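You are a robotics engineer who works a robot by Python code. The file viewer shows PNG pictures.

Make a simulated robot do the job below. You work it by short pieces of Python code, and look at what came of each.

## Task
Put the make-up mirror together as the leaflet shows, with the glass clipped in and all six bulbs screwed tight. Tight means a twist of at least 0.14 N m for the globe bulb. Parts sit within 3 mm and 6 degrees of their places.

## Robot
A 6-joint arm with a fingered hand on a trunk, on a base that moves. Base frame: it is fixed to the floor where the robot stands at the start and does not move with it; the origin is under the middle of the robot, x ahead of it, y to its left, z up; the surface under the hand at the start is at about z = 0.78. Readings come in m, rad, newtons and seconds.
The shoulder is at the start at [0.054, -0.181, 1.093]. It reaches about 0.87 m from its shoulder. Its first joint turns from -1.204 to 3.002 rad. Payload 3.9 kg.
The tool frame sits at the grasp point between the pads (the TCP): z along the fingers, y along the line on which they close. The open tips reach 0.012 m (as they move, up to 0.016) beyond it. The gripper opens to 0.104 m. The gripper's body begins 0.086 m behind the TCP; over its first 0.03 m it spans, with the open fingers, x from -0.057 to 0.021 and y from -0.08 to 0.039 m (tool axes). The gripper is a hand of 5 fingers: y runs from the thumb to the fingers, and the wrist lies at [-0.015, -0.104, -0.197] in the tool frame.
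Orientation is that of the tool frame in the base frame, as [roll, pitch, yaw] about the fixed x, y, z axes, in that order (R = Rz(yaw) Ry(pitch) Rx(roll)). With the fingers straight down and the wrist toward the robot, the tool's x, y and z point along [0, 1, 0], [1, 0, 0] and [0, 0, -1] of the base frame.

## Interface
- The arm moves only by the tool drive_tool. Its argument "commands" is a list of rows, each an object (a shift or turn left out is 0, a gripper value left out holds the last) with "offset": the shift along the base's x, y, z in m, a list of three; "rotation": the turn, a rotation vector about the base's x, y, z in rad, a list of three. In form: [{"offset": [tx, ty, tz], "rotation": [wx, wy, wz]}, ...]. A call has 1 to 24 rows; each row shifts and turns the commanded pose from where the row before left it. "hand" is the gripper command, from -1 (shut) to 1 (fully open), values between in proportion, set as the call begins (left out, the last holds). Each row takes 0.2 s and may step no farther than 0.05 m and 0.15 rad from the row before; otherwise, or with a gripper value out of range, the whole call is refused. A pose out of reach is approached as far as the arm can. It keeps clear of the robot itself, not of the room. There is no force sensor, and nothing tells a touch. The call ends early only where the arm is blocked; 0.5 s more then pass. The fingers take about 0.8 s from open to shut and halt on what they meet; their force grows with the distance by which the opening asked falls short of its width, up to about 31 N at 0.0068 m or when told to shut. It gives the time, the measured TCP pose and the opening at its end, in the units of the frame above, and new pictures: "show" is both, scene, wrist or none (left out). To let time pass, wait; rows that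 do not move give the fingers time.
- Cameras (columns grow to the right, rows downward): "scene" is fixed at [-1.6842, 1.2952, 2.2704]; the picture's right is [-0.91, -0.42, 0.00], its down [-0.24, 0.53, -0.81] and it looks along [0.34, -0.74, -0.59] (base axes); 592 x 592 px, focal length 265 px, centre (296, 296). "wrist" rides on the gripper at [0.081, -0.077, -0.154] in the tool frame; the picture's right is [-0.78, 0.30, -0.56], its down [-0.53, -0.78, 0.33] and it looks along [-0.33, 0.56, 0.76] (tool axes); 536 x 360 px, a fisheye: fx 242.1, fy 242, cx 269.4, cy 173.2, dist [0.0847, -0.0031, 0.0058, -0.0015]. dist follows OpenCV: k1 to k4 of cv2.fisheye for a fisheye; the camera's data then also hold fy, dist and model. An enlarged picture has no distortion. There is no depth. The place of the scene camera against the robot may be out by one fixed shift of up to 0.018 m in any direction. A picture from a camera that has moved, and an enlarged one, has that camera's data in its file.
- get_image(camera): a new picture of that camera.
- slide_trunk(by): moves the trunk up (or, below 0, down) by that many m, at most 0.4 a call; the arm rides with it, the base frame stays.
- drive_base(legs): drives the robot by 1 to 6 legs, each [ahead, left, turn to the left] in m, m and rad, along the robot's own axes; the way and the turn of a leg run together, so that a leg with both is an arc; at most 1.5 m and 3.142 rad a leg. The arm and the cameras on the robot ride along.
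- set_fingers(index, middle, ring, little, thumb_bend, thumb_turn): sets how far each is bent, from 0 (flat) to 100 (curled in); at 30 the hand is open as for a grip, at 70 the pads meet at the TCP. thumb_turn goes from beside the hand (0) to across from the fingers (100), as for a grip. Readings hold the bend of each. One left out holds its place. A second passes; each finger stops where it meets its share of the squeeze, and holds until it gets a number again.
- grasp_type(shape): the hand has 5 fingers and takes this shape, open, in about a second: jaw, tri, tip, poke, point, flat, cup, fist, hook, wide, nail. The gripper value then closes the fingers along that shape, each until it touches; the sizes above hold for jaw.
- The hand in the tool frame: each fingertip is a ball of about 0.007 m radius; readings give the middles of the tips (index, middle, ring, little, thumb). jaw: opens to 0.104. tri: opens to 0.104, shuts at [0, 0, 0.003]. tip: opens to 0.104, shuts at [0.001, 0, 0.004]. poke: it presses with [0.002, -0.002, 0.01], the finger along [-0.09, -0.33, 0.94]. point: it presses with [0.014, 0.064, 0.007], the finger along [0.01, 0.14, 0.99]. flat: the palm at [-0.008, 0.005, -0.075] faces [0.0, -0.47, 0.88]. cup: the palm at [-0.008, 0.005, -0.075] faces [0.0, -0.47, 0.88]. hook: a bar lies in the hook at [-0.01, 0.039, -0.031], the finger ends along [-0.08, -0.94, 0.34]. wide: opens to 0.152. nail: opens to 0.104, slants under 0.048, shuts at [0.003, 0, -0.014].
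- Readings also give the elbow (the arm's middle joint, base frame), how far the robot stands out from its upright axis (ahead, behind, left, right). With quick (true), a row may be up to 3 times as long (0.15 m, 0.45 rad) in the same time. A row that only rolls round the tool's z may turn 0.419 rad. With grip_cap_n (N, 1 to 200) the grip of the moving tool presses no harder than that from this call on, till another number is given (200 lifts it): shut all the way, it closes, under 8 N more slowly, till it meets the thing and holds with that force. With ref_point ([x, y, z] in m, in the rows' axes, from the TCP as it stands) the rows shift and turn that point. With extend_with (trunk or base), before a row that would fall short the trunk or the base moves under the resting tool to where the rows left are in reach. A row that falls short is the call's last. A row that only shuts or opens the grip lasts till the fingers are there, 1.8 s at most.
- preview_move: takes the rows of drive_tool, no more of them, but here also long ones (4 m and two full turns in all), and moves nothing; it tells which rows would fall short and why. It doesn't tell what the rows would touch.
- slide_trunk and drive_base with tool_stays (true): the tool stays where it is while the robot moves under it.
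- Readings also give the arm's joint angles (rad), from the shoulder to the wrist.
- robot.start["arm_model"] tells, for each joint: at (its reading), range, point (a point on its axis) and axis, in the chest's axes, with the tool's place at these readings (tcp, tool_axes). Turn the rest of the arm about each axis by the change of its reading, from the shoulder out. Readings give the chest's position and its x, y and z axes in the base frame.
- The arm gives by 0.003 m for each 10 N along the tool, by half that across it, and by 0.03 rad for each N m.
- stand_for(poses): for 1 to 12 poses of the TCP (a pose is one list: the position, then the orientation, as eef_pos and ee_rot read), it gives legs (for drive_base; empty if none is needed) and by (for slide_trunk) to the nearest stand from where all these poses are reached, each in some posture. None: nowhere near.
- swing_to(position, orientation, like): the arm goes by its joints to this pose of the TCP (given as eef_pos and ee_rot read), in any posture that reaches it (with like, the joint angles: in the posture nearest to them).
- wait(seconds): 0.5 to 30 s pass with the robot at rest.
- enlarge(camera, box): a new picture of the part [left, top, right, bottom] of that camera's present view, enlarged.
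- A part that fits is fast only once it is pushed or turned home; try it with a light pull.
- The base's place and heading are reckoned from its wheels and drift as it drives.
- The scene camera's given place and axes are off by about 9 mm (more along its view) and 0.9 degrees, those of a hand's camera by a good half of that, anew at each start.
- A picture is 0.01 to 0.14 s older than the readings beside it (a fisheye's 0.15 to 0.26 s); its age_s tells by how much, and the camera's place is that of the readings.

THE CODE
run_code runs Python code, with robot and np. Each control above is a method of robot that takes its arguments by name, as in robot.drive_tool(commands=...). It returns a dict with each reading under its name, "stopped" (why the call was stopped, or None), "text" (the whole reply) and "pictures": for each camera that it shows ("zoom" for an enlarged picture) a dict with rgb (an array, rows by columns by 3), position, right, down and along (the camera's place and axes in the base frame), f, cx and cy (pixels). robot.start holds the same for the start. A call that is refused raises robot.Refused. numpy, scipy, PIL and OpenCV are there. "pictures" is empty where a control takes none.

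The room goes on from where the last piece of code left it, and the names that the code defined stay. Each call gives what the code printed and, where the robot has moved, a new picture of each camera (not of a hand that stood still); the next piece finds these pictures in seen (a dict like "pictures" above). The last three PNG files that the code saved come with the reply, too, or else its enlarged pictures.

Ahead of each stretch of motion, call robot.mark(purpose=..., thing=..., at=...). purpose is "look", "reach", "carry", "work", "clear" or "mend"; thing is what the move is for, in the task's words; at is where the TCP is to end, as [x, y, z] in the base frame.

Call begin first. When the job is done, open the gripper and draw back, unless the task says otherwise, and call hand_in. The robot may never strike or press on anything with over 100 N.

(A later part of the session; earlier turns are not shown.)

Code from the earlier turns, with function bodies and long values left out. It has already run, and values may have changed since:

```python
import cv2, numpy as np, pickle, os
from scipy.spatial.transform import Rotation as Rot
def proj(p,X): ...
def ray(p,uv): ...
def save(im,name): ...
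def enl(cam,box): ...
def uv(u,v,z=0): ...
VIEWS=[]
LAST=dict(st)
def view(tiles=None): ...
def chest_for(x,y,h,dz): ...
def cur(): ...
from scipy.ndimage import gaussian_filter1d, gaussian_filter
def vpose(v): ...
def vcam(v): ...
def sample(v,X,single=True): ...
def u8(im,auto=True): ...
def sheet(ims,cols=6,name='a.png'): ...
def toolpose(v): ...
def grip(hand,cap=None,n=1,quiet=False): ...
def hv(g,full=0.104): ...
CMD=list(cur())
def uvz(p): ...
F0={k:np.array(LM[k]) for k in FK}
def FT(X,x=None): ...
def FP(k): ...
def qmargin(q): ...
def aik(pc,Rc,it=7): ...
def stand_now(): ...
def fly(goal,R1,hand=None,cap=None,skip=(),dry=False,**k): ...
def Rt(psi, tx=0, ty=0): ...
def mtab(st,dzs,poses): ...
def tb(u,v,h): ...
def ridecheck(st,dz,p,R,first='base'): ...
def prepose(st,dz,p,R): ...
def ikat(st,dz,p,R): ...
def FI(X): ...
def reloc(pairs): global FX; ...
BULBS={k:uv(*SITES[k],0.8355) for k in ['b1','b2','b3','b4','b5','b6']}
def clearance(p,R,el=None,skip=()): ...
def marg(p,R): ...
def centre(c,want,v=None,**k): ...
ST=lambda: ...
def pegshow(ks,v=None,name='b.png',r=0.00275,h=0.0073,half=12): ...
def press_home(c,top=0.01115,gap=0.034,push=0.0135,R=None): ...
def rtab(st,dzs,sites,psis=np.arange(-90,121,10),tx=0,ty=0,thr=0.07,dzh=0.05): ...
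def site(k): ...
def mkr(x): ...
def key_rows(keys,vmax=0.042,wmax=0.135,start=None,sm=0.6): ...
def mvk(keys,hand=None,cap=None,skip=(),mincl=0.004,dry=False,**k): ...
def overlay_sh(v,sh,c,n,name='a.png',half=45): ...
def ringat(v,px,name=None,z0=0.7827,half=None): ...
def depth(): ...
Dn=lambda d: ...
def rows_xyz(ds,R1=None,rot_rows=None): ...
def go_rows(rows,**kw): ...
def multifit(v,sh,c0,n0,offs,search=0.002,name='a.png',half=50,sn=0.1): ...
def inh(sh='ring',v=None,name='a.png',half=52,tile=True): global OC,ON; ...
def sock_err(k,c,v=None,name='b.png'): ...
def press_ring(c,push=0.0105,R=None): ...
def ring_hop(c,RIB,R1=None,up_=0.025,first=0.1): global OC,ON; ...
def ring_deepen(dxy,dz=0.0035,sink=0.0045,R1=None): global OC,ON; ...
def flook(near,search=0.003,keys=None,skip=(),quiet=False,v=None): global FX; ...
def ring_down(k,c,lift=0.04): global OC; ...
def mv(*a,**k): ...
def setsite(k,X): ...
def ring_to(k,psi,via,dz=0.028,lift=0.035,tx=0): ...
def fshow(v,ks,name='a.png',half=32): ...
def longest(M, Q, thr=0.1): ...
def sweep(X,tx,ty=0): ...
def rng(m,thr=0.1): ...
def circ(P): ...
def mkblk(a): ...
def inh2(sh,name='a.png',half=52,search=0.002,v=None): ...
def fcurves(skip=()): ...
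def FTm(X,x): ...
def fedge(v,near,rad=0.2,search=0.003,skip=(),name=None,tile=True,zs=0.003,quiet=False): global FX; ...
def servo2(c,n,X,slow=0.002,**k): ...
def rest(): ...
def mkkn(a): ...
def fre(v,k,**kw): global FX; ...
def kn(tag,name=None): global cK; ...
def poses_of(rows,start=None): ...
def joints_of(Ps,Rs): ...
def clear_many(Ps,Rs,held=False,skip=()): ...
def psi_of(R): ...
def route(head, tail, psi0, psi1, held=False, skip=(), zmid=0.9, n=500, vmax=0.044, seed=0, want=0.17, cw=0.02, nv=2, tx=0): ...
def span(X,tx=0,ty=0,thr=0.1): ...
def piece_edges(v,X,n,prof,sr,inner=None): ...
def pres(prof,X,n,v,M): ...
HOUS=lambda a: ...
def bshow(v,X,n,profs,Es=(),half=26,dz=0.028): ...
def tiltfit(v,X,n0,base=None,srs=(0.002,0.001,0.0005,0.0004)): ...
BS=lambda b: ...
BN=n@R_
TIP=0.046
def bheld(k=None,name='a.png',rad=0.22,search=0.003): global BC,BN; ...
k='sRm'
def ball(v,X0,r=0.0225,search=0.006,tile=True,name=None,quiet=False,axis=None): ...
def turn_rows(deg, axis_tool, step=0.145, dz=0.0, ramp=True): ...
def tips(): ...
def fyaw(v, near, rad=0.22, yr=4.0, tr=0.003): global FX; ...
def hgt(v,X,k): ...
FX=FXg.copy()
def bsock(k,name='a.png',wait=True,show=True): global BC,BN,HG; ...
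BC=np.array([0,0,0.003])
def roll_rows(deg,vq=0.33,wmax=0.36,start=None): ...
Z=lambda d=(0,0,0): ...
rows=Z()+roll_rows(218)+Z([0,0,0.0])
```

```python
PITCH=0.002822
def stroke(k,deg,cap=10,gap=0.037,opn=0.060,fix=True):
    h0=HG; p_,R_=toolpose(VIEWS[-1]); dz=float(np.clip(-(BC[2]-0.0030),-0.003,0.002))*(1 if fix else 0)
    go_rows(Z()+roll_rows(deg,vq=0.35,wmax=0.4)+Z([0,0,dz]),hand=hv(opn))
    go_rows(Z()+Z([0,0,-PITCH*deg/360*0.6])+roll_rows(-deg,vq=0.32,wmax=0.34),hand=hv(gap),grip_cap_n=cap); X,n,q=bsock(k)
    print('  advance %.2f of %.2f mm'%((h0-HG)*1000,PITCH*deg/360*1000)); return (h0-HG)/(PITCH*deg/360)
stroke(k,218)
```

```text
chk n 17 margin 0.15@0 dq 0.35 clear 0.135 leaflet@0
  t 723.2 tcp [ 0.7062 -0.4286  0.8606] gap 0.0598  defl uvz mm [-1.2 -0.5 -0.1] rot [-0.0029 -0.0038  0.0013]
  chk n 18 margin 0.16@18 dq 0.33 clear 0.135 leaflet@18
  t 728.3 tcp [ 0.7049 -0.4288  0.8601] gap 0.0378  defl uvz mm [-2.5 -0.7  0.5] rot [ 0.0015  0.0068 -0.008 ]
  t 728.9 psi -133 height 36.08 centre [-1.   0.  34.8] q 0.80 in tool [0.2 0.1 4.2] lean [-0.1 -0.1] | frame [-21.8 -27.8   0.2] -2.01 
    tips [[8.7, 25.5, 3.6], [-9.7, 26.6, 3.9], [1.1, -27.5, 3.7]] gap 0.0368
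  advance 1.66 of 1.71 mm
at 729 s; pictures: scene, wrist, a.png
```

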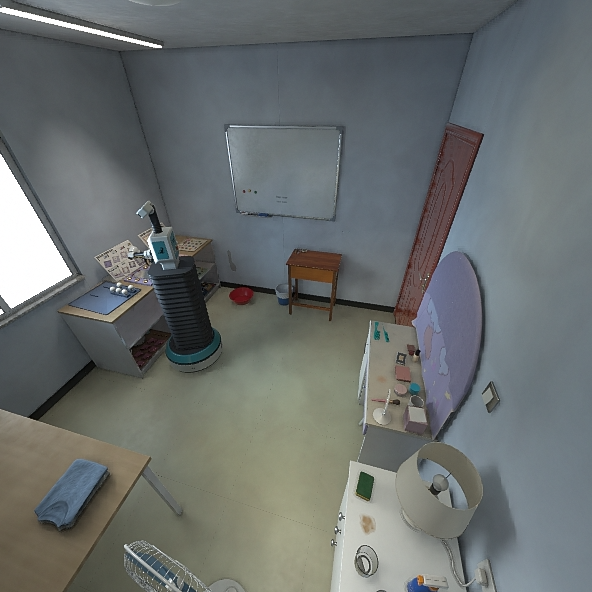

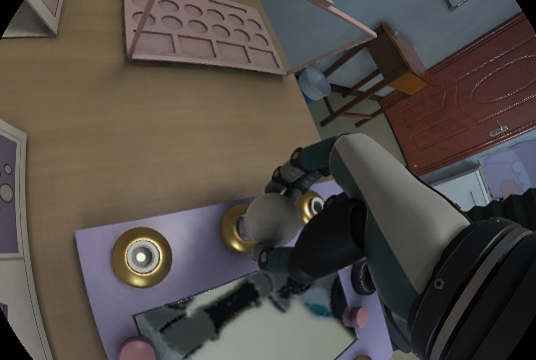

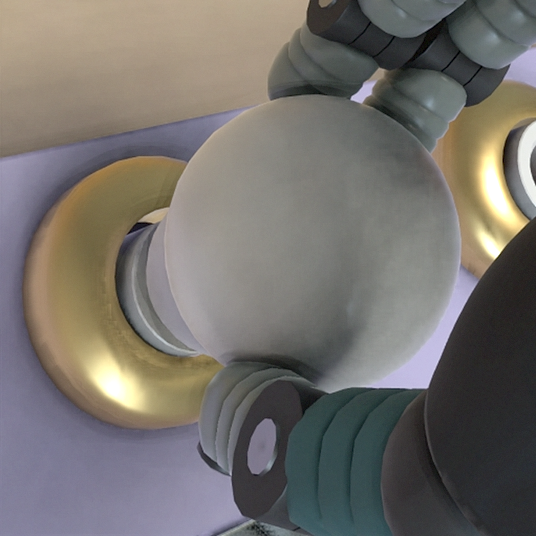

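```python
f_=stroke(k,218)
```

```text
chk n 17 margin 0.16@0 dq 0.35 clear 0.135 leaflet@0
  t 733.5 tcp [ 0.706  -0.4301  0.8586] gap 0.0618  defl uvz mm [-1.4 -2.   0.2] rot [-0.0008 -0.0029  0.0023]
  chk n 18 margin 0.16@18 dq 0.33 clear 0.134 leaflet@18
  t 738.2 tcp [ 0.7061 -0.4306  0.8578] gap 0.0375  defl uvz mm [-1.3 -2.5  0.4] rot [-0.0011 -0.0003 -0.008 ]
  t 738.8 psi -133 height 34.32 centre [-1.  -0.1 33.1] q 0.74 in tool [-0.6 -0.9  3.6] lean [-0.1 -0.1] | frame [-21.6 -26.8  -0.2] -1.97 
    tips [[9.1, 25.1, 3.7], [-7.7, 25.1, 4.4], [-0.2, -29.0, 3.0]] gap 0.0375
  advance 1.76 of 1.71 mm
at 739 s; pictures: scene, wrist, a.png
```

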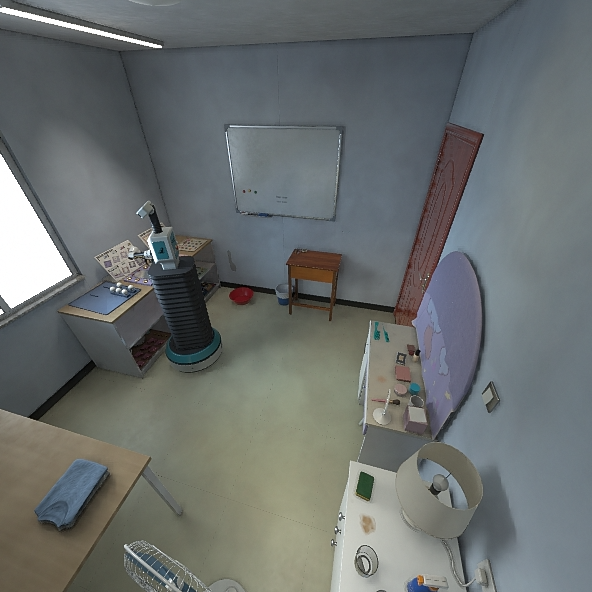

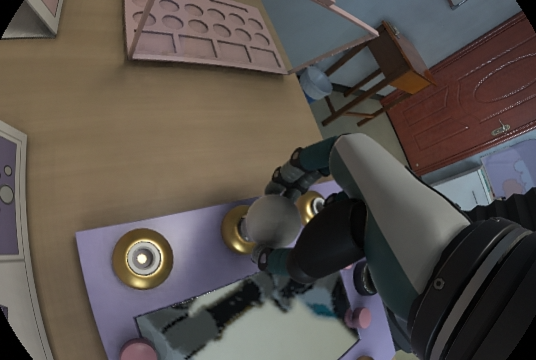

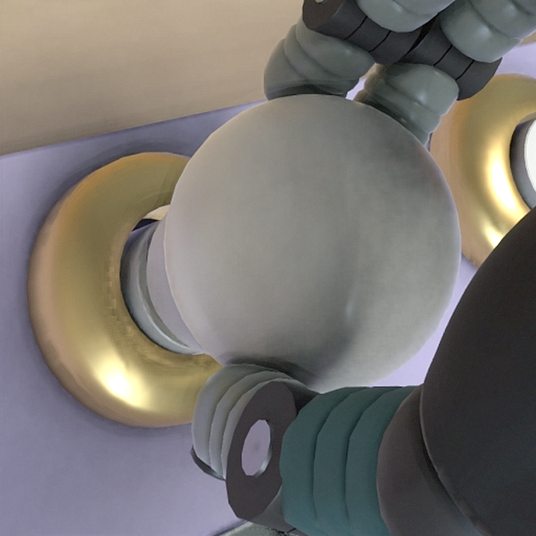

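```python
f_=stroke(k,218)
```

```text
chk n 17 margin 0.16@0 dq 0.35 clear 0.134 leaflet@0
  t 743.5 tcp [ 0.7067 -0.4294  0.8568] gap 0.0614  defl uvz mm [-0.7 -1.3  0. ] rot [ 0.0003 -0.004   0.0023]
  chk n 18 margin 0.17@18 dq 0.33 clear 0.134 leaflet@18
  t 748.3 tcp [ 0.7059 -0.4295  0.856 ] gap 0.0386  defl uvz mm [-1.5 -1.4  0.2] rot [ 0.0002  0.0011 -0.002 ]
  t 748.8 psi -133 height 32.73 centre [-1.  -0.1 31.4] q 0.83 in tool [-0.2  0.3  3.6] lean [-0.2 -0.9] | frame [-22.8 -27.    0.6] -1.97 
    tips [[9.5, 26.1, 3.6], [-9.3, 25.7, 4.3], [0.7, -28.1, 3.5]] gap 0.0372
  advance 1.59 of 1.71 mm
at 749 s; pictures: scene, wrist, a.png
```

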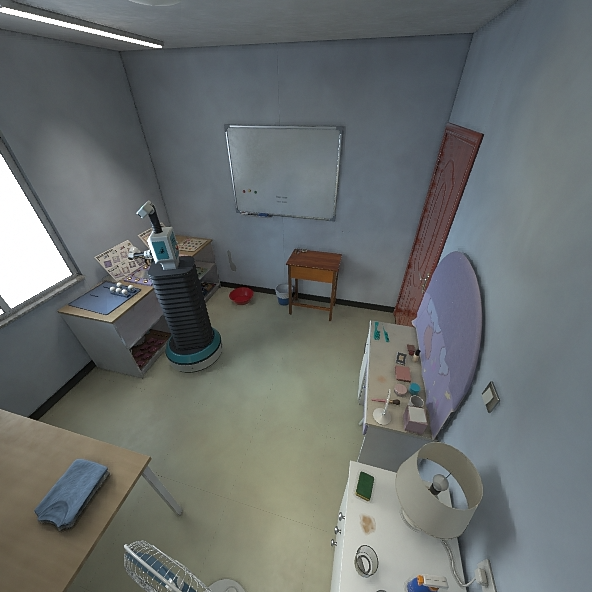

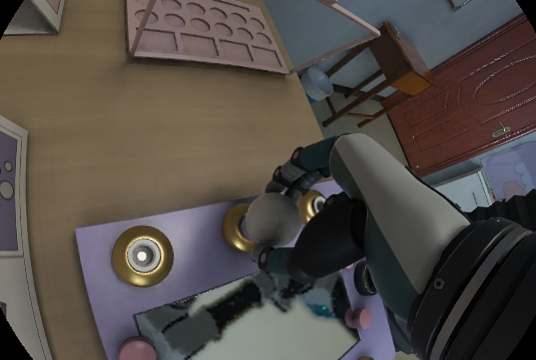

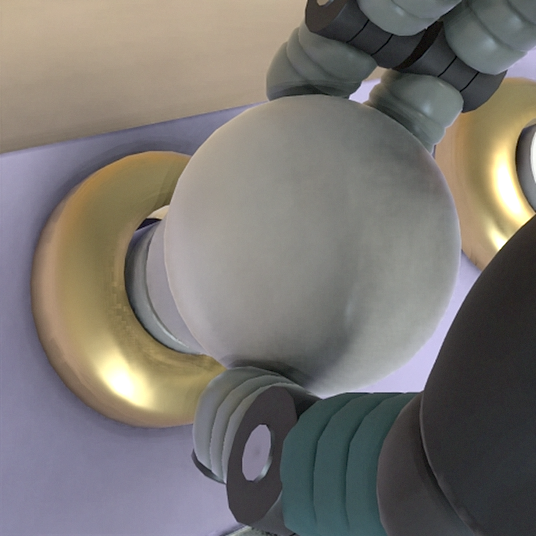

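```python
LOG=[]
def fing(tag=''):
    a_=enl('wrist',[244,236,292,284])['rgb']; b_=enl('wrist',[262,152,322,212])['rgb']; LOG.append(dict(tag=tag,a=a_,b=b_,tips=np.array(LAST['fingertips'])[[0,1,4]],h=HG,yaw=FX[5],psi=psi_of(cur()[1]),cmd=psi_of(CMD[1]),bc=BC.copy(),v=VIEWS[-1]))
def fsheet(idx,name='b.png'):
    sheet([cv2.resize(u8(LOG[i][c].astype(float)**0.7*5.5),(400,400)) for c in 'ba' for i in idx],cols=len(idx),name=name)
go_rows(Z()+roll_rows(200,vq=0.35,wmax=0.4)+Z([0,0,-0.0008]),hand=hv(0.060))
go_rows(Z()+Z([0,0,-0.0004])+roll_rows(-50,vq=0.32,wmax=0.25),hand=hv(0.037),grip_cap_n=10); X,n,q=bsock(k); fing('50')
go_rows(roll_rows(-35,vq=0.3,wmax=0.2)); X,n,q=bsock(k); fing('85')
fsheet([0,1])
```

```text
chk n 15 margin 0.17@0 dq 0.36 clear 0.133 leaflet@0
  t 753.6 tcp [ 0.7064 -0.4296  0.8558] gap 0.0602  defl uvz mm [-1.  -1.5  0.8] rot [ 0.002  -0.0019 -0.0007]
  chk n 8 margin 0.26@8 dq 0.31 clear 0.164 leaflet@8
  t 756.3 tcp [ 0.7075 -0.4308  0.8565] gap 0.0392  defl uvz mm [ 0.1 -2.7  1.9] rot [ 0.0012  0.0031 -0.001 ]
  t 756.8 psi 17 height 32.22 centre [ 1.  -0.3 30.7] q 0.77 in tool [0.2 0.2 3.7] lean [-0.1 -0.4] | frame [-19.8 -27.7   1.1] -2.22 
    tips [[7.2, 26.1, 4.4], [-8.9, 25.3, 4.3], [0.3, -27.5, 3.0]] gap 0.0378
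  chk n 5 margin 0.26@0 dq 0.25 clear 0.165 leaflet@2
  t 759.1 tcp [ 0.7056 -0.4298  0.8551] gap 0.0384  defl uvz mm [-1.9 -1.7  0.5] rot [0.0008 0.0025 0.0018]
  t 759.6 psi -18 height 32.56 centre [ 0.6 -0.8 31.3] q 0.85 in tool [-0.7  0.3  3.5] lean [-0.1 -0.9] | frame [-21.5 -28.1  -0.1] -1.96 
    tips [[8.3, 26.6, 4.1], [-8.5, 26.9, 3.5], [0.3, -27.5, 3.0]] gap 0.0381
at 760 s; pictures: scene, wrist, a.png, b.png
```

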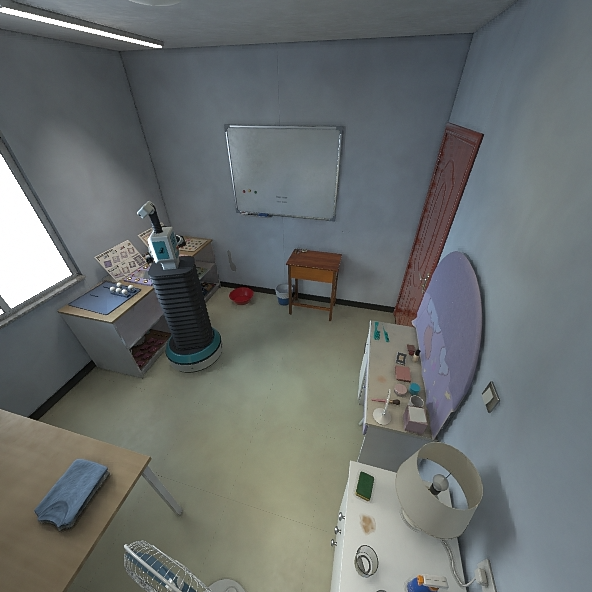

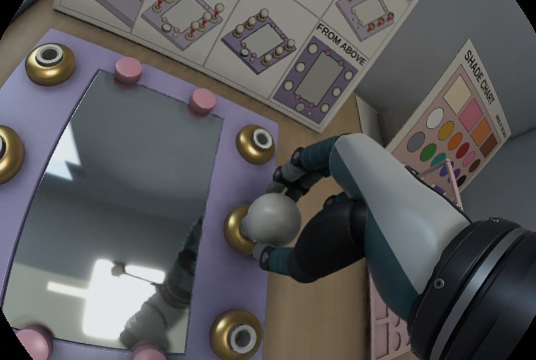

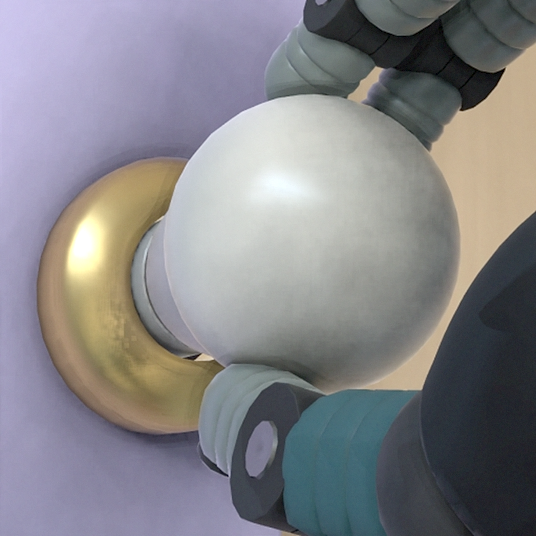

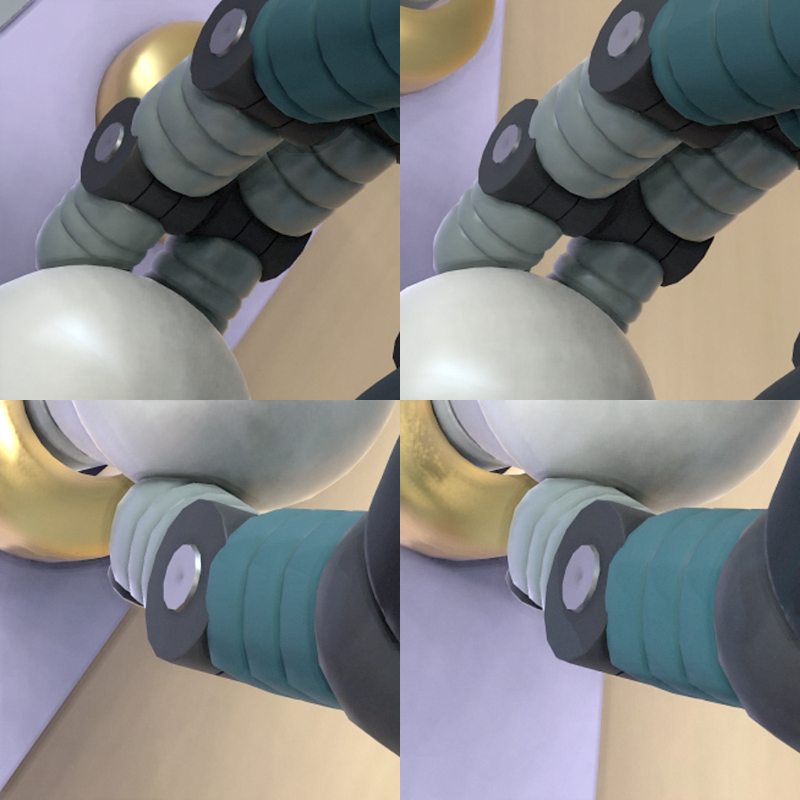

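```python
from scipy.ndimage import gaussian_filter
def unwrap(v,X,res=0.5,lat=(-10,80)):
    lo=np.radians(np.arange(0,360,res)); la=np.radians(np.arange(lat[1],lat[0],-res)); N=np.stack([np.cos(la)[:,None]*np.cos(lo),np.cos(la)[:,None]*np.sin(lo),np.sin(la)[:,None]+0*lo],-1); Q=X+N*0.0225; P=vpose(v)[0]; W=P-Q; W/=np.linalg.norm(W,axis=-1,keepdims=True)
    m=((W*N).sum(-1)>0.45); im=sample(v,Q).astype(float).mean(-1); px=proj(vcam(v),Q); m&=(px[...,0]-295)*0.83+(px[...,1]-240)*0.55<-4
    l=np.log(np.maximum(im,1)); mf=m.astype(float); gs=lambda a,s:gaussian_filter(a*mf,s,mode='wrap')/np.maximum(gaussian_filter(mf,s,mode='wrap'),1e-3); return (gs(l,2)-gs(l,9))*m,m
ids=[i for i in range(len(VIEWS)) if VIEWS[i]['r']['time']>707]; print([(i,VIEWS[i]['r']['time']) for i in ids])
UW={}
for i in ids:
    w=VIEWS[i]; p_,R_=toolpose(w); Y,q=ball(w,p_+R_@np.array([-0.0003,0,0.0033]),search=0.003,tile=False,quiet=True); UW[i]=unwrap(w,Y)
save(u8(np.concatenate([np.repeat((128+UW[i][0]*9000)[...,None],3,2) for i in ids],0)),'a.png')
```

```text
[(303, 707.3), (304, 713.1), (305, 718.5), (306, 728.9), (307, 738.8), (308, 748.8), (309, 756.8), (310, 759.6)]
at 760 s; pictures: a.png
```

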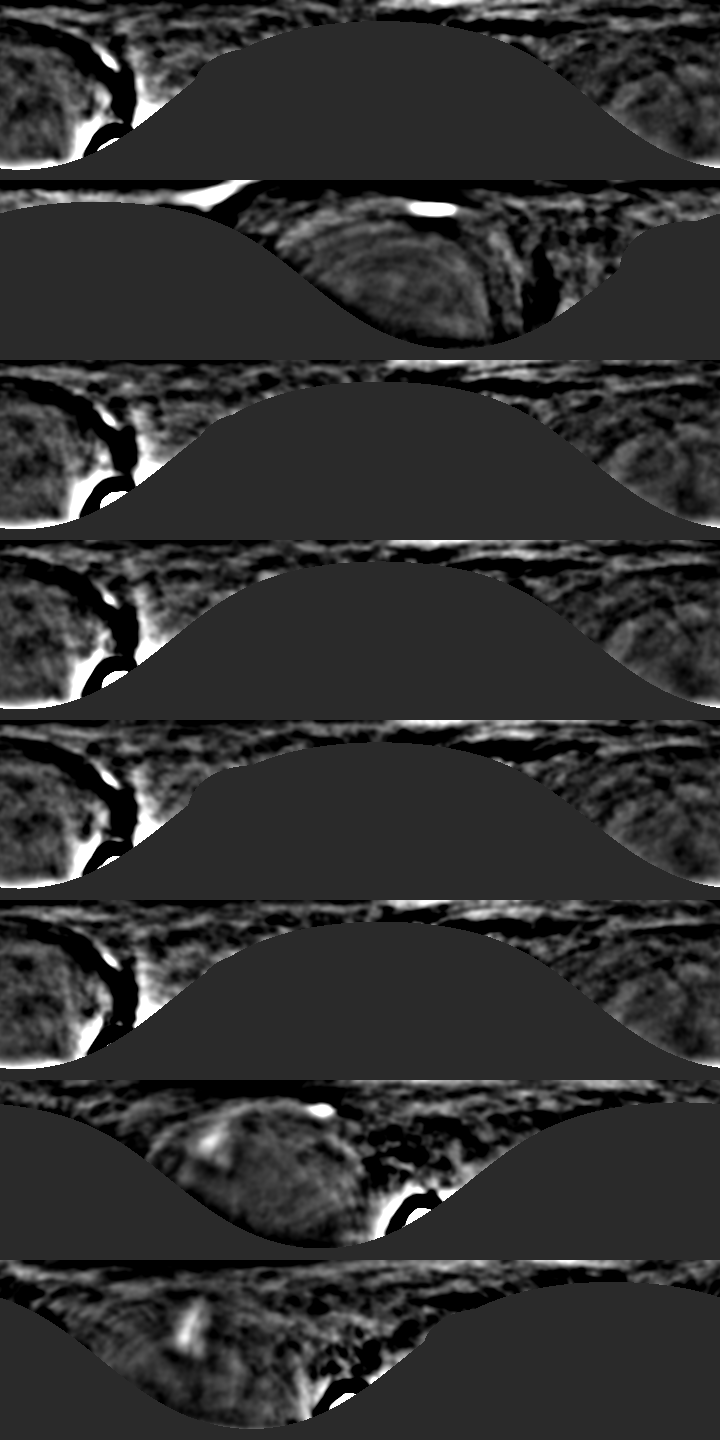

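```python
def facets(v,X,r=0.0225):
    P=vpose(v)[0]; d=X-P; L=np.linalg.norm(d); d/=L; b1=np.cross(d,[0.3,0.9,0.1]); b1/=np.linalg.norm(b1); b2=np.cross(d,b1); A=np.linspace(0,2*np.pi,720,endpoint=False); D=np.cos(A)[:,None]*b1+np.sin(A)[:,None]*b2
    rr=r/np.sqrt(1-(r/L)**2); st=0.00002; o=np.arange(-0.0009,0.0009,st); im=np.sqrt(np.maximum(sample(v,X+D[:,None]*(rr+o)[None,:,None]),0))*16; g=np.linalg.norm(gaussian_filter1d(gaussian_filter1d(im,6,axis=1,order=1),1.0,axis=0,mode='wrap'),axis=2)
    I=np.arange(len(A)); j=30+g[:,30:-30].argmax(1); ok=(g[I,j]>0.12)&(j>30)&(j<len(o)-31); den=np.minimum(g[I,j-1]-2*g[I,j]+g[I,j+1],-1e-9); e=o[j]+st*0.5*(g[I,j-1]-g[I,j+1])/den
    wt=ok*np.minimum(g[I,j],0.4); e=e-gaussian_filter1d(e*wt,12,mode='wrap')/np.maximum(gaussian_filter1d(wt,12,mode='wrap'),1e-6); wt=wt*(np.abs(e)<0.00016)
    N=D*np.sqrt(1-(r/L)**2)-d*(r/L); return np.arctan2(N[:,1],N[:,0]),np.arcsin(N[:,2]),e*1000,wt
for i in ids:
    w=VIEWS[i]; p_,R_=toolpose(w); Y,q=ball(w,p_+R_@np.array([-0.0003,0,0.0033]),search=0.003,tile=False,quiet=True); lo,la,e,wt=facets(w,Y)
    amp={N:(wt*e*np.exp(1j*N*lo)).sum()/wt.sum()*2 for N in range(16,65)}; top=sorted(amp,key=lambda N:-abs(amp[N]))[:3]; print(i,w['r']['time'],(wt>0).sum(),[(N,round(abs(amp[N]),3),round(float(np.degrees(np.angle(amp[N]))/N),2)) for N in top])
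```

```text
303 707.3 633 [(32, np.float64(0.017), -4.04), (31, np.float64(0.016), -3.5), (28, np.float64(0.015), -5.35)]
304 713.1 692 [(32, np.float64(0.023), -5.26), (16, np.float64(0.021), 1.31), (23, np.float64(0.012), -6.54)]
305 718.5 618 [(32, np.float64(0.026), 3.02), (31, np.float64(0.015), 3.08), (33, np.float64(0.013), -0.78)]
306 728.9 616 [(32, np.float64(0.031), -0.28), (24, np.float64(0.02), 6.16), (17, np.float64(0.019), 9.36)]
307 738.8 592 [(32, np.float64(0.029), 0.6), (31, np.float64(0.019), 1.74), (33, np.float64(0.016), -2.17)]
308 748.8 635 [(32, np.float64(0.022), -1.33), (31, np.float64(0.021), -0.67), (28, np.float64(0.017), -4.76)]
309 756.8 639 [(32, np.float64(0.023), 4.62), (23, np.float64(0.018), 5.27), (25, np.float64(0.017), -5.43)]
310 759.6 632 [(32, np.float64(0.023), 4.33), (31, np.float64(0.018), 0.96), (33, np.float64(0.014), 4.11)]
at 760 s; pictures: none, as the robot has not moved
```

```python
def camcrop(v,box,n=420):
    xs=np.linspace(box[0],box[2],n); ys=np.linspace(box[1],box[3],n); G_=np.stack(np.meshgrid(xs,ys),-1); cv=vcam(v); return sample(v,cv['position']+ray(cv,G_)*0.2)
ims=[]
for box in([262,166,312,216],[246,232,286,272]):
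    for i in(305,307,308,309,310):
        im=u8(camcrop(VIEWS[i],box,320).astype(float)**0.7*5.5); im[::40]=(255,255,0); im[:,::40]=(255,255,0); ims.append(im)
sheet(ims,cols=5,name='a.png')
```

```text
at 760 s; pictures: a.png
```

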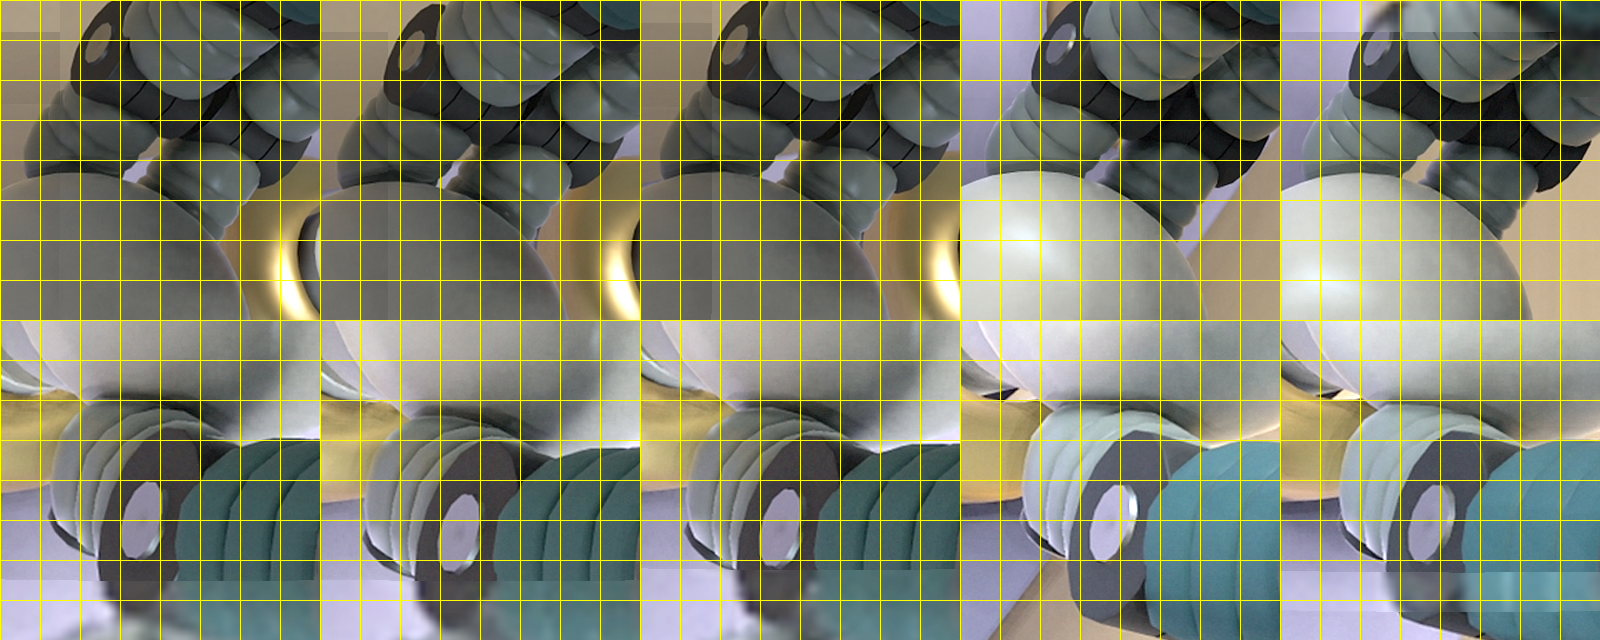

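```python
def phase(v=None,X=None):
    v=v or VIEWS[-1]; p_,R_=toolpose(v); Y,q=ball(v,p_+R_@BC,search=0.003,tile=False,quiet=True); lo,la,e,wt=facets(v,Y); a=(wt*e*np.exp(32j*lo)).sum()/wt.sum()*2; return round(float(np.degrees(np.angle(a))/32),2),round(float(abs(a)),3)
def disc(v):
    # centre of the thumb's joint disc, in pixels of the plain picture
    box=[250,245,280,275]; im=camcrop(v,box,300).astype(float).mean(2); im=gaussian_filter(im,1.5); best=None
    for th in np.percentile(im,[35,45,55,65]):
        nl,lab,stt,cen=cv2.connectedComponentsWithStats((im>th).astype(np.uint8))
        for i in range(1,nl):
            x,y,w,h,ar=stt[i]
            if 2500<ar<6500 and 35<w<75 and 75<h<115 and x>0 and y>0 and x+w<300 and y+h<300:
                sc=abs(ar/(np.pi*w*h/4)-0.93)
                if best is None or sc<best[0]: best=(sc,cen[i])
    return None if best is None else (np.array(box[:2])+best[1]*30/299).round(2)
def state(tag):
    X,n,q=bsock(k); v=VIEWS[-1]; v['tiles'].append(enl('wrist',[244,236,292,284])); fing(tag); print('   ',tag,'phase',phase(),'thumb disc',disc(v),'bend',LAST['bend'],'psi %.2f cmd %.2f'%(psi_of(cur()[1]),psi_of(CMD[1])))
print([(i,disc(VIEWS[i])) for i in range(303,311)])
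grip(hv(0.030),20,n=1,quiet=True); state('squeezed')
go_rows(roll_rows(-16,wmax=0.1)); state('16 deg'); fsheet([1,2,3])
```

```text
[(303, array([264.13, 258.2 ])), (304, array([260.77, 270.12])), (305, array([263.79, 257.19])), (306, array([263.72, 257.28])), (307, array([263.45, 258.84])), (308, array([263.61, 258.2 ])), (309, array([265.12, 257.26])), (310, array([264.87, 257.32]))]
  t 761.0 psi -18 height 32.58 centre [ 0.6 -0.9 31.2] q 0.85 in tool [-0.4  0.5  3.3] lean [ 0.2 -0.9] | frame [-21.6 -28.1   0. ] -1.96 
    tips [[8.9, 24.3, 4.4], [-9.1, 25.2, 3.8], [0.2, -26.3, 3.0]] gap 0.0345
    squeezed phase (3.94, 0.027) thumb disc [265.28 255.75] bend [56.0, 57.0, 100.0, 100.0, 58.0, 100.0] psi -17.84 cmd -17.94
  chk n 4 margin 0.58@0 dq 0.07 clear 0.165 leaflet@0
  t 762.2 tcp [ 0.7059 -0.4295  0.8557] gap 0.0339  defl uvz mm [-1.5 -1.4  1.1] rot [0.0045 0.0013 0.0071]
  t 762.7 psi -33 height 32.38 centre [ 0.1 -1.  31. ] q 0.86 in tool [-1.2  0.5  3.3] lean [ 0.  -0.9] | frame [-21.6 -27.8   0.3] -2.06 
    tips [[8.9, 24.3, 4.4], [-9.1, 25.2, 3.8], [-1.7, -25.7, 3.1]] gap 0.0341
    16 deg phase (4.56, 0.022) thumb disc [266.96 256.65] bend [56.0, 56.0, 100.0, 100.0, 58.0, 100.0] psi -33.42 cmd -33.94
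at 763 s; pictures: scene, wrist, a.png, b.png
```

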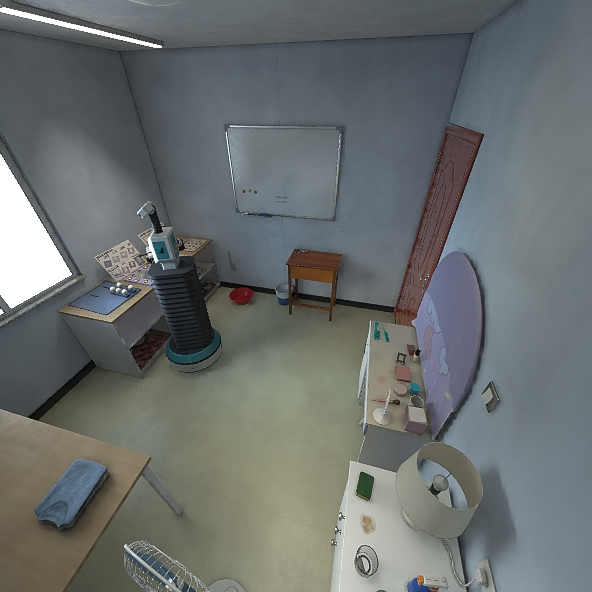

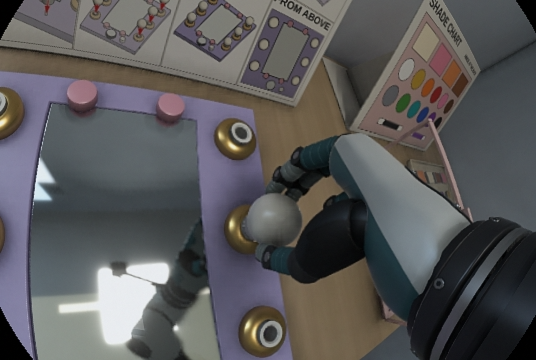

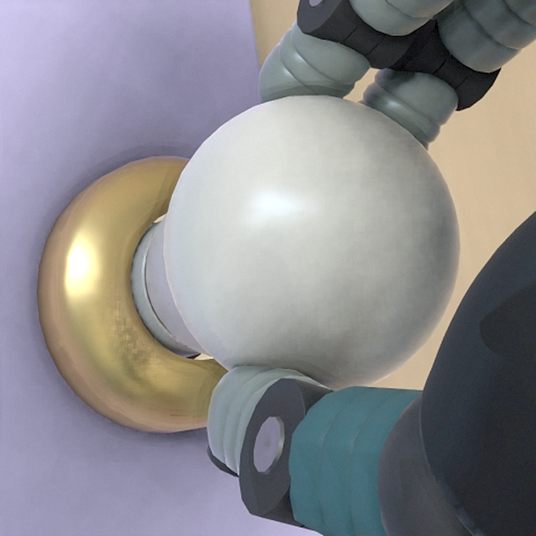

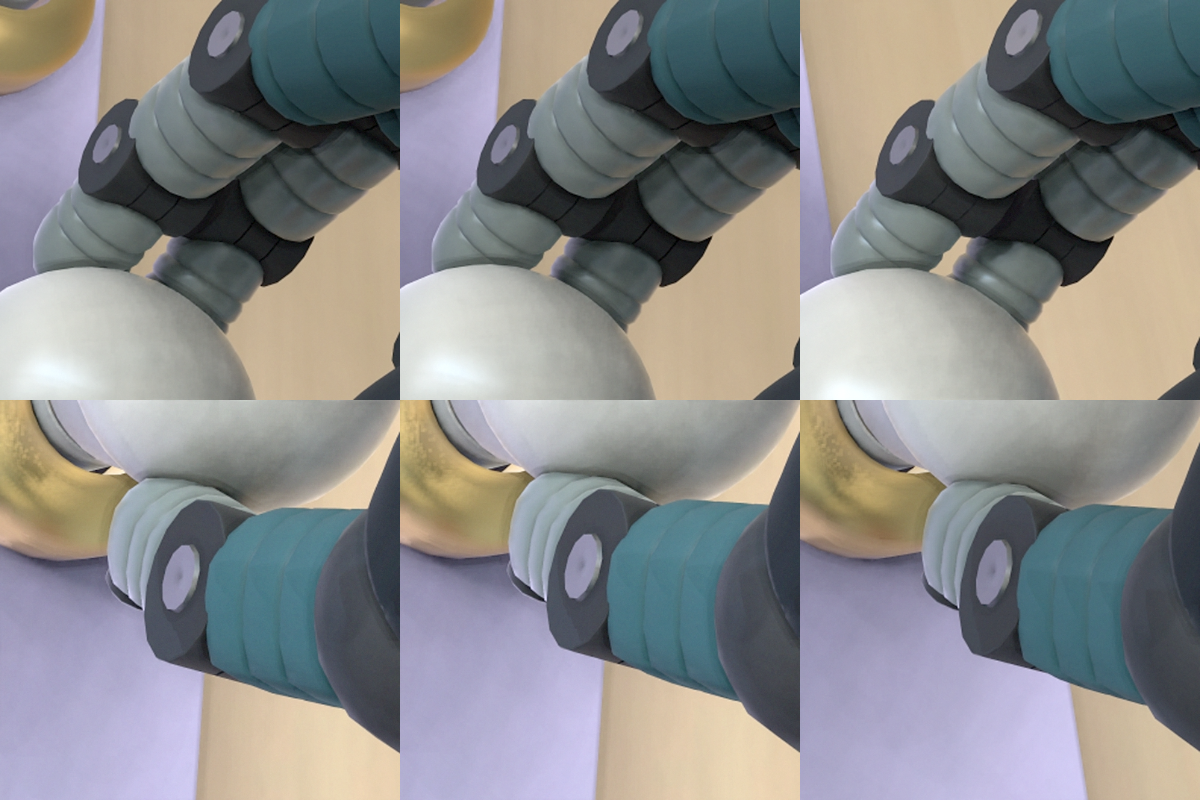

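```python
go_rows([dict(offset=[0.,0.,0.],rotation=[0.,0.,float(np.radians(-6))])]); state('22 deg')
```

```text
chk n 1 margin 0.67@0 dq 0.08 clear 0.168 leaflet@0
  t 763.2 tcp [ 0.7057 -0.4289  0.855 ] gap 0.0337  defl uvz mm [-1.7 -0.8  0.4] rot [0.0032 0.0007 0.0188]
  t 763.7 psi -39 height 32.20 centre [-0.1 -1.  31. ] q 0.74 in tool [-2.6  0.4  3.4] lean [-0.1 -0.8] | frame [-19.8 -28.4  -0.2] -2.25 
    tips [[9.0, 24.3, 4.0], [-10.1, 24.5, 3.3], [3.2, -26.0, 3.0]] gap 0.0343
    22 deg phase (3.81, 0.023) thumb disc [262.79 253.38] bend [57.0, 56.0, 100.0, 100.0, 55.0, 99.0] psi -39.15 cmd -39.94
at 764 s; pictures: scene, wrist, a.png
```

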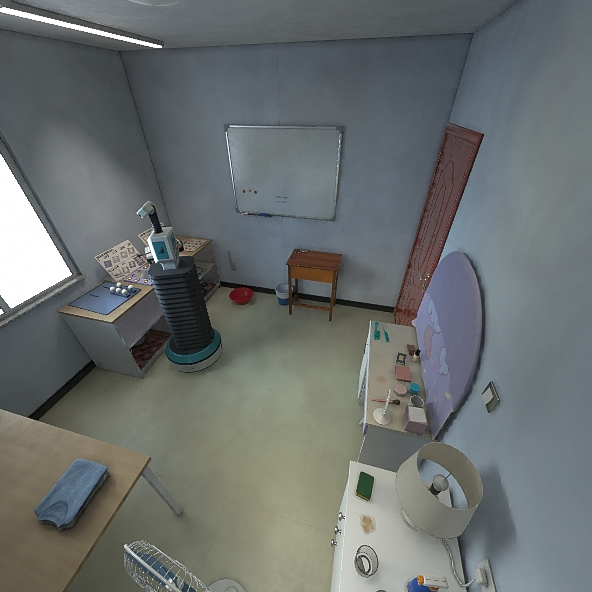

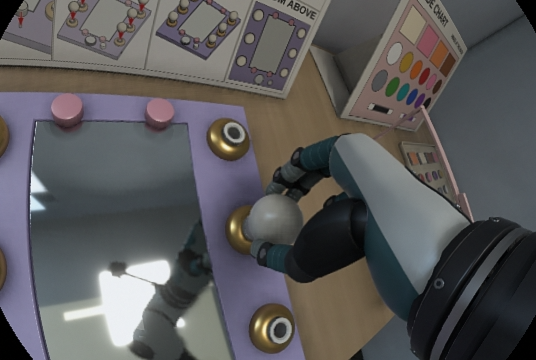

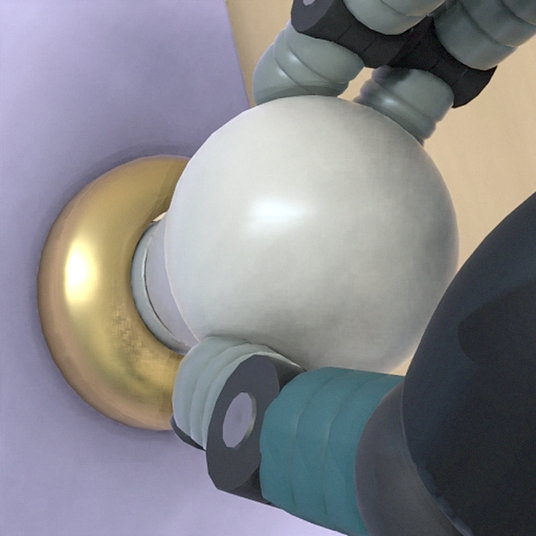

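```python
def relyaw(v=None):
    v=v or VIEWS[-1]; p_,R_=toolpose(v); Q=Rot.from_rotvec(FX[3:]).as_matrix(); return psi_of(Q.T@R_),uvz(Q.T@(p_-FP(k)))*1000
print(LAST['joint angles'],relyaw()); j0=np.array(LAST['joint angles']); y0=relyaw()
grip(hv(0.056),quiet=True); state('open'); print(LAST['joint angles'],relyaw()); print('spring back deg',relyaw()[0]-y0[0],relyaw()[1]-y0[1],np.array(LAST['joint angles'])-j0)
```

```text
[-0.236, 0.761, 0.0, 1.587, 0.112, -1.126, 1.347] (np.float64(-36.85208636044706), array([ 1.1807,  1.4155, 34.3209]))
  t 765.7 psi -40 height 32.19 centre [-0.  -1.1 30.8] q 0.86 in tool [-2.3  0.5  3.4] lean [ 0.2 -0.7] | frame [-21.1 -28.7   0.1] -2.17 
    tips [[8.7, 34.8, 4.8], [-8.7, 35.5, 3.9], [1.2, -35.9, 3.8]] gap 0.0559
    open phase (4.04, 0.018) thumb disc [261.14 266.87] bend [48.0, 48.0, 95.0, 96.0, 48.0, 99.0] psi -39.89 cmd -39.94
[-0.229, 0.756, 0.0, 1.585, 0.105, -1.136, 1.354] (np.float64(-37.67719534733883), array([ 0.9652,  1.0606, 34.2018]))
spring back deg -0.8251089868917703 [-0.2155 -0.3549 -0.1191] [ 0.007 -0.005  0.    -0.002 -0.007 -0.01   0.007]
at 766 s; pictures: scene, wrist, a.png
```

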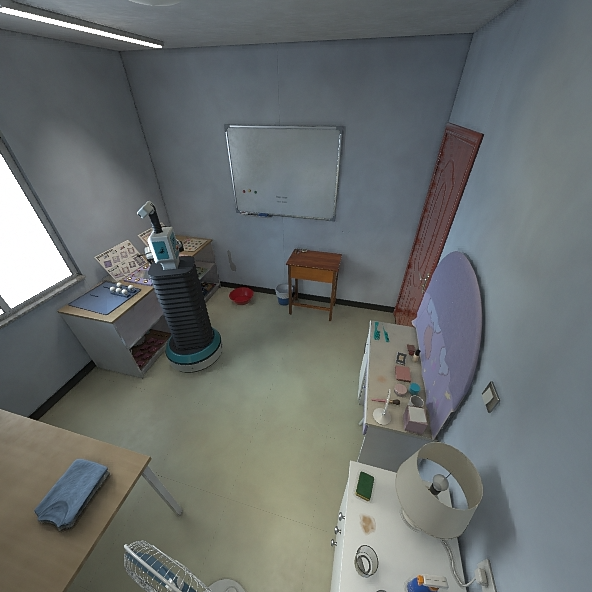

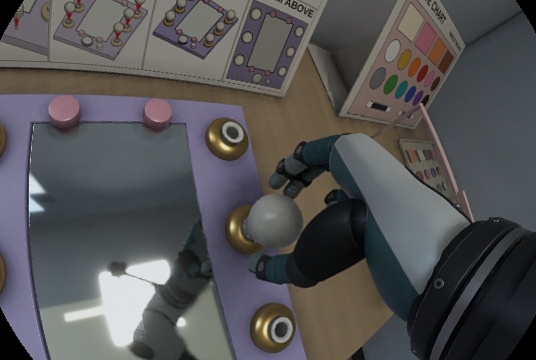

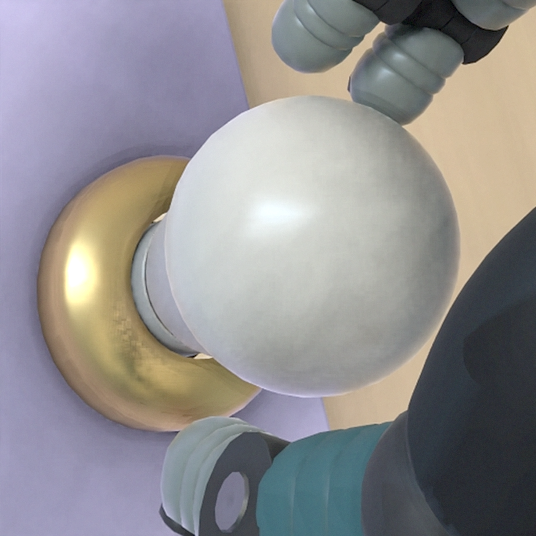

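```python
DONE=['sRm']; BULBS['sRm']=F0['sRm']+[0,0,0.0325]; FXg=FX.copy(); FXg[2:5]=0; FXg[:2]=uv(-0.0212,-0.0285,0)[:2]; FX=FXg.copy()
def span2(X,dz,tx=0,ty=0,thr=0.09):
    ps=np.arange(-180,181,5.); Rs=np.array([Rt(p,tx,ty) for p in ps]); s=list(stand_now()); s[3]=dz; cp,cR=chest_for(*s); q,o,el=aik((np.tile(X,(len(ps),1))-cp)@cR,cR.T@Rs); m=np.where(o,qmargin(q),-1); i=np.where(m>thr)[0]
    if not len(i): return '-'
    br=np.where((np.diff(i)>1)|(np.abs(q[i[1:]]-q[i[:-1]]).max(1)>0.25))[0]+1; a=max(np.split(i,br),key=len); return '%4d..%4d(%3d)'%(ps[a[-1]],ps[a[0]],ps[a[-1]]-ps[a[0]])
for kk in('sRf','sRn','sLf','sLm','sLn'):
    X=FP(kk)*[1,1,0]+[0,0,0.859]
    for tx in(0,-12,-20,-28): print(kk,'tx %3d'%tx,[span2(X,dz,tx) for dz in(0.13,0.16,0.19,0.22,0.247)])
```

```text
sRf tx   0 ['  65..-115(180)', '  60..-105(165)', '  55..-100(155)', '  45.. -95(140)', '  40.. -85(125)']
sRf tx -12 ['  75..-135(210)', '  60..-120(180)', '  55..-110(165)', '  40..-100(140)', '  30.. -85(115)']
sRf tx -20 ['  90..-170(260)', '  60..-140(200)', '  45..-125(170)', '  25..-105(130)', '   0.. -75( 75)']
sRf tx -28 [' 165..-165(330)', '  20..-165(185)', ' -30..-170(140)', ' -90..-140( 50)', '-']
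sRn tx   0 [' 150.. 140( 10)', ' 145.. 125( 20)', ' -60.. -90( 30)', ' -40.. -95( 55)', ' -15..-105( 90)']
sRn tx -12 ['-', '-155..-180( 25)', ' 180.. 130( 50)', ' 180.. 105( 75)', ' -25..-140(115)']
sRn tx -20 ['-', '-', '-', ' 180.. 110( 70)', ' 180..  50(130)']
sRn tx -28 ['-', '-', '-', ' 155..  60( 95)', ' 180..-125(305)']
sLf tx   0 [' 105..-110(215)', '  95..-100(195)', '  90.. -90(180)', '  85.. -85(170)', '  75.. -80(155)']
sLf tx -12 [' 135.. -90(225)', ' 115..-125(240)', ' 100..-115(215)', '  90..-100(190)', '  80.. -90(170)']
sLf tx -20 [' 120.. -85(205)', ' 175..-135(310)', ' 125..-155(280)', '  95..-130(225)', '  75..-105(180)']
sLf tx -28 [' 125.. -85(210)', ' 175..-135(310)', ' 180..-150(330)', ' 180..-150(330)', '  15..-150(165)']
sLm tx   0 [' 115.. -65(180)', ' 115.. -75(190)', ' 120.. -85(205)', ' 125.. -95(220)', ' 145..-110(255)']
sLm tx -12 [' 105.. -45(150)', ' 110.. -65(175)', ' 120.. -80(200)', ' 130.. -95(225)', ' 140..-110(250)']
sLm tx -20 ['  90.. -30(120)', ' 100.. -55(155)', ' 115.. -75(190)', ' 130.. -95(225)', ' 150..-120(270)']
sLm tx -28 ['  45..   0( 45)', '  85.. -45(130)', ' 115.. -75(190)', ' 145..-105(250)', ' 180..-145(325)']
sLn tx   0 ['  40.. -25( 65)', ' 125.. -25(150)', ' 130.. -20(150)', ' 130.. -20(150)', ' 130.. -20(150)']
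sLn tx -12 [' 120.. -25(145)', ' 120.. -45(165)', ' 125.. -60(185)', ' 125.. -75(200)', ' 130.. -85(215)']
sLn tx -20 [' 100..  -5(105)', ' 105.. -25(130)', ' 110.. -50(160)', ' 120.. -70(190)', ' 130.. -85(215)']
sLn tx -28 ['-', '  45..   5( 40)', '  80.. -35(115)', ' 110.. -70(180)', ' 135.. -95(230)']
at 766 s; pictures: none, as the robot has not moved
```

```python
def bpick(bk,psi,lift=0.048,zc=0.0040,zmid=0.9):
    global BC,BN,FX
    FX=FXg.copy(); X=FT(BULBS[bk]); R=Rt(psi); G=X+[0,0,0.042]+uv(0.001,0.001,0); sk=tuple(DONE[-1:])
    keys=route([(CMD[0]+[0,0,lift],CMD[1],0.02)],[(G+[0,0,0.014],R),(G,R,0.012)],psi_of(CMD[1]),psi,zmid=zmid,cw=0.02)
    robot.mark(purpose='reach',thing='bulb',at=[float(x) for x in X])
    mvk(keys,vmax=0.044,hand=hv(0.058),skip=sk); rest()
    v=view(); X,q=ball(v,X); p_,R_=toolpose(v); d=X-p_-R_@np.array([-0.0003,0.0003,zc])
    if q<0.5 or np.linalg.norm(d[:2])>0.008: raise RuntimeError('bulb not where expected')
    mvk([(CMD[0]+d*[1,1,0.25],CMD[1],0.011),(CMD[0]+d*[1,1,0.92],CMD[1],0.013),(CMD[0]+d,CMD[1],0.004)],sm=0.4,skip=(bk,))
    v=view(); X,q=ball(v,X,search=0.004); p_,R_=toolpose(v); BC=(X-p_)@R_; print('  before closing',(BC*1000).round(1))
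    if not(q>0.5 and abs(BC[0])<0.003 and abs(BC[1])<0.003 and abs(BC[2]-zc)<0.0025): raise RuntimeError('not centred')
    grip(hv(0.037),12,n=2,quiet=True); BN=np.array([0,0,-1.]); BULBS.pop(bk); return bheld()
X,n,q=bpick('b4',38); print(tips())
```

```text
route n 15 margin 0.40 dq 0.18 clear [-8 -8  1 14 22 53 60 60 60 60 60 60 29 22 16 13] [([0.738, -0.287, 0.898], -13), ([0.759, -0.176, 0.895], 16)]
  chk n 15 margin 0.40@15 dq 0.18 clear 0.013 b4@15
  t 769.6 tcp [ 0.7831 -0.0534  0.8749] gap 0.0574  defl uvz mm [-1.2 -1.1 -1. ] rot [-0.0065 -0.003  -0.0035]
  ball [ 0.7821 -0.0519  0.8337] q 0.97 rms 0.04
  chk n 5 margin 0.38@5 dq 0.04 clear 0.017 b1@5
  t 771.4 tcp [ 0.7808 -0.0513  0.8393] gap 0.0574  defl uvz mm [-0.2 -1.2  1. ] rot [-0.0065 -0.003  -0.0035]
  ball [ 0.7823 -0.0514  0.8332] q 0.90 rms 0.05
  before closing [-0.1  0.5  5.3]
  globe [ 0.7824 -0.0515  0.8346] q 0.79 in tool [-0.5  0.4  4.1] lean uv [ 1.2 -0.2] 34 gap 0.0365
[[8.8, 26.1, 3.5], [-9.2, 25.9, 3.9], [0.7, -27.5, 3.0]]
at 773 s; pictures: scene, wrist, a.png
```

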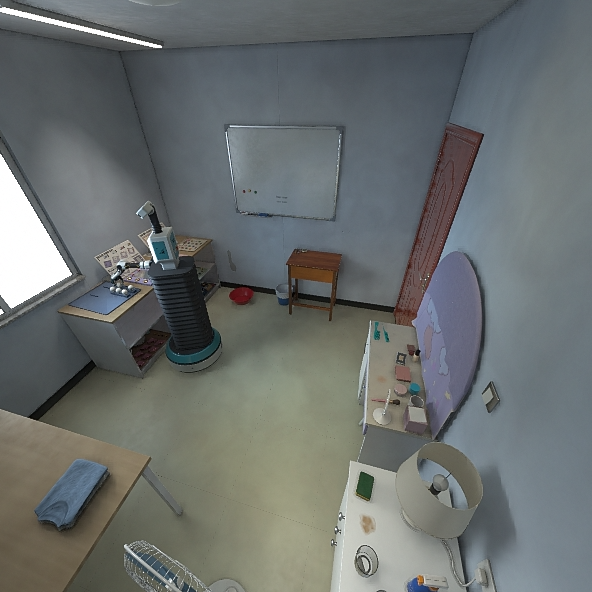

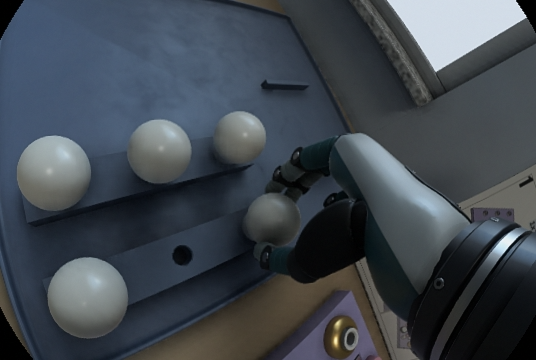

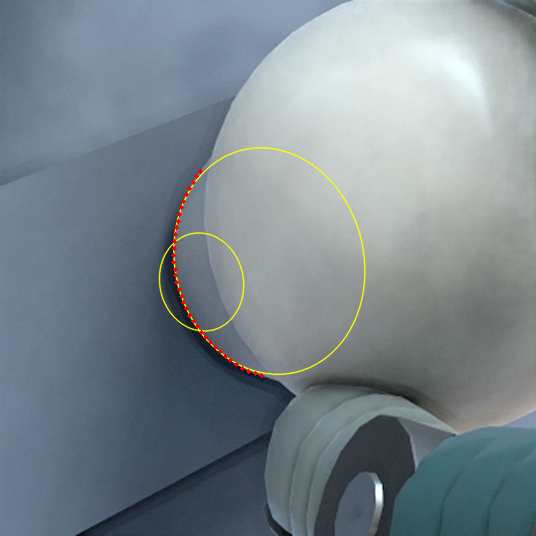

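```python
def bcarry(k,psi,stop=False,zl=0.066):
    global FX
    robot.mark(purpose='carry',thing='bulb',at=[float(x) for x in FP(k)+[0,0,0.04]]); head=[(CMD[0]+[0,0,0.022],CMD[1],0.009),(CMD[0]+[0,0,zl],CMD[1],0.022)]
    if stop:
        z0=BC[2]; mvk(head,sm=0.4); X,n,q=bheld(name=None); head=[]
        if q<0.4 or BC[2]>z0+0.0015: raise RuntimeError('bulb is slipping')
    R=Rt(psi); G=FP(k)+[0,0,TIP+0.012]-R@BC
    keys=route(head,[(G+[0,0,0.008],R),(G,R,0.007)],psi_of(CMD[1]),psi,held=True,zmid=0.905,cw=0.02,vmax=0.04)
    mvk(keys,vmax=0.04); rest(); return bheld(k)
k='sRf'; X,n,q=bcarry(k,38,stop=True)
```

```text
chk n 6 margin 0.38@0 dq 0.06 clear 0.017 b1@0
  t 774.6 tcp [ 0.7814 -0.0514  0.9041] gap 0.0383  defl uvz mm [ 0.4 -1.3 -0.2] rot [-0.0065 -0.003  -0.0035]
  globe [ 0.7809 -0.053   0.8994] q 0.75 in tool [-0.4 -0.5  4.7] lean uv [ 0.4 -1.2] 30 gap 0.0383
  route n 12 margin 0.30 dq 0.15 clear [38 37 35 33 32 30 28 27 26 26 25 20 17] [([0.793, -0.162, 0.899], 38), ([0.804, -0.284, 0.894], 38)]
  chk n 12 margin 0.30@12 dq 0.15 clear 0.050 b1@0
  t 778.3 tcp [ 0.8036 -0.4373  0.8841] gap 0.0365  defl uvz mm [-0.2 -2.4  0.3] rot [-0.0026  0.     -0.0025]
  globe [ 0.8039 -0.4381  0.8804] q 0.84 in tool [-0.9 -0.7  4.4] lean uv [ 1.2 -0.3] 34 gap 0.0375
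frame {'sLf': '11/14', 'sRn': '43/48', 'pfl': '27/30', 'pfr': '17/30', 'oNRoFR': '36/48', 'oFRoFL': '41/49'} shift [-20.9 -28.    0.5] rot [-0.04  0.2  -2.09] sd mm [0.08 0.05 0.09]
  tip to socket [-1.26 -2.89 13.12] centre [-0.33 -3.14 59.11]
at 779 s; pictures: scene, wrist, a.png
```

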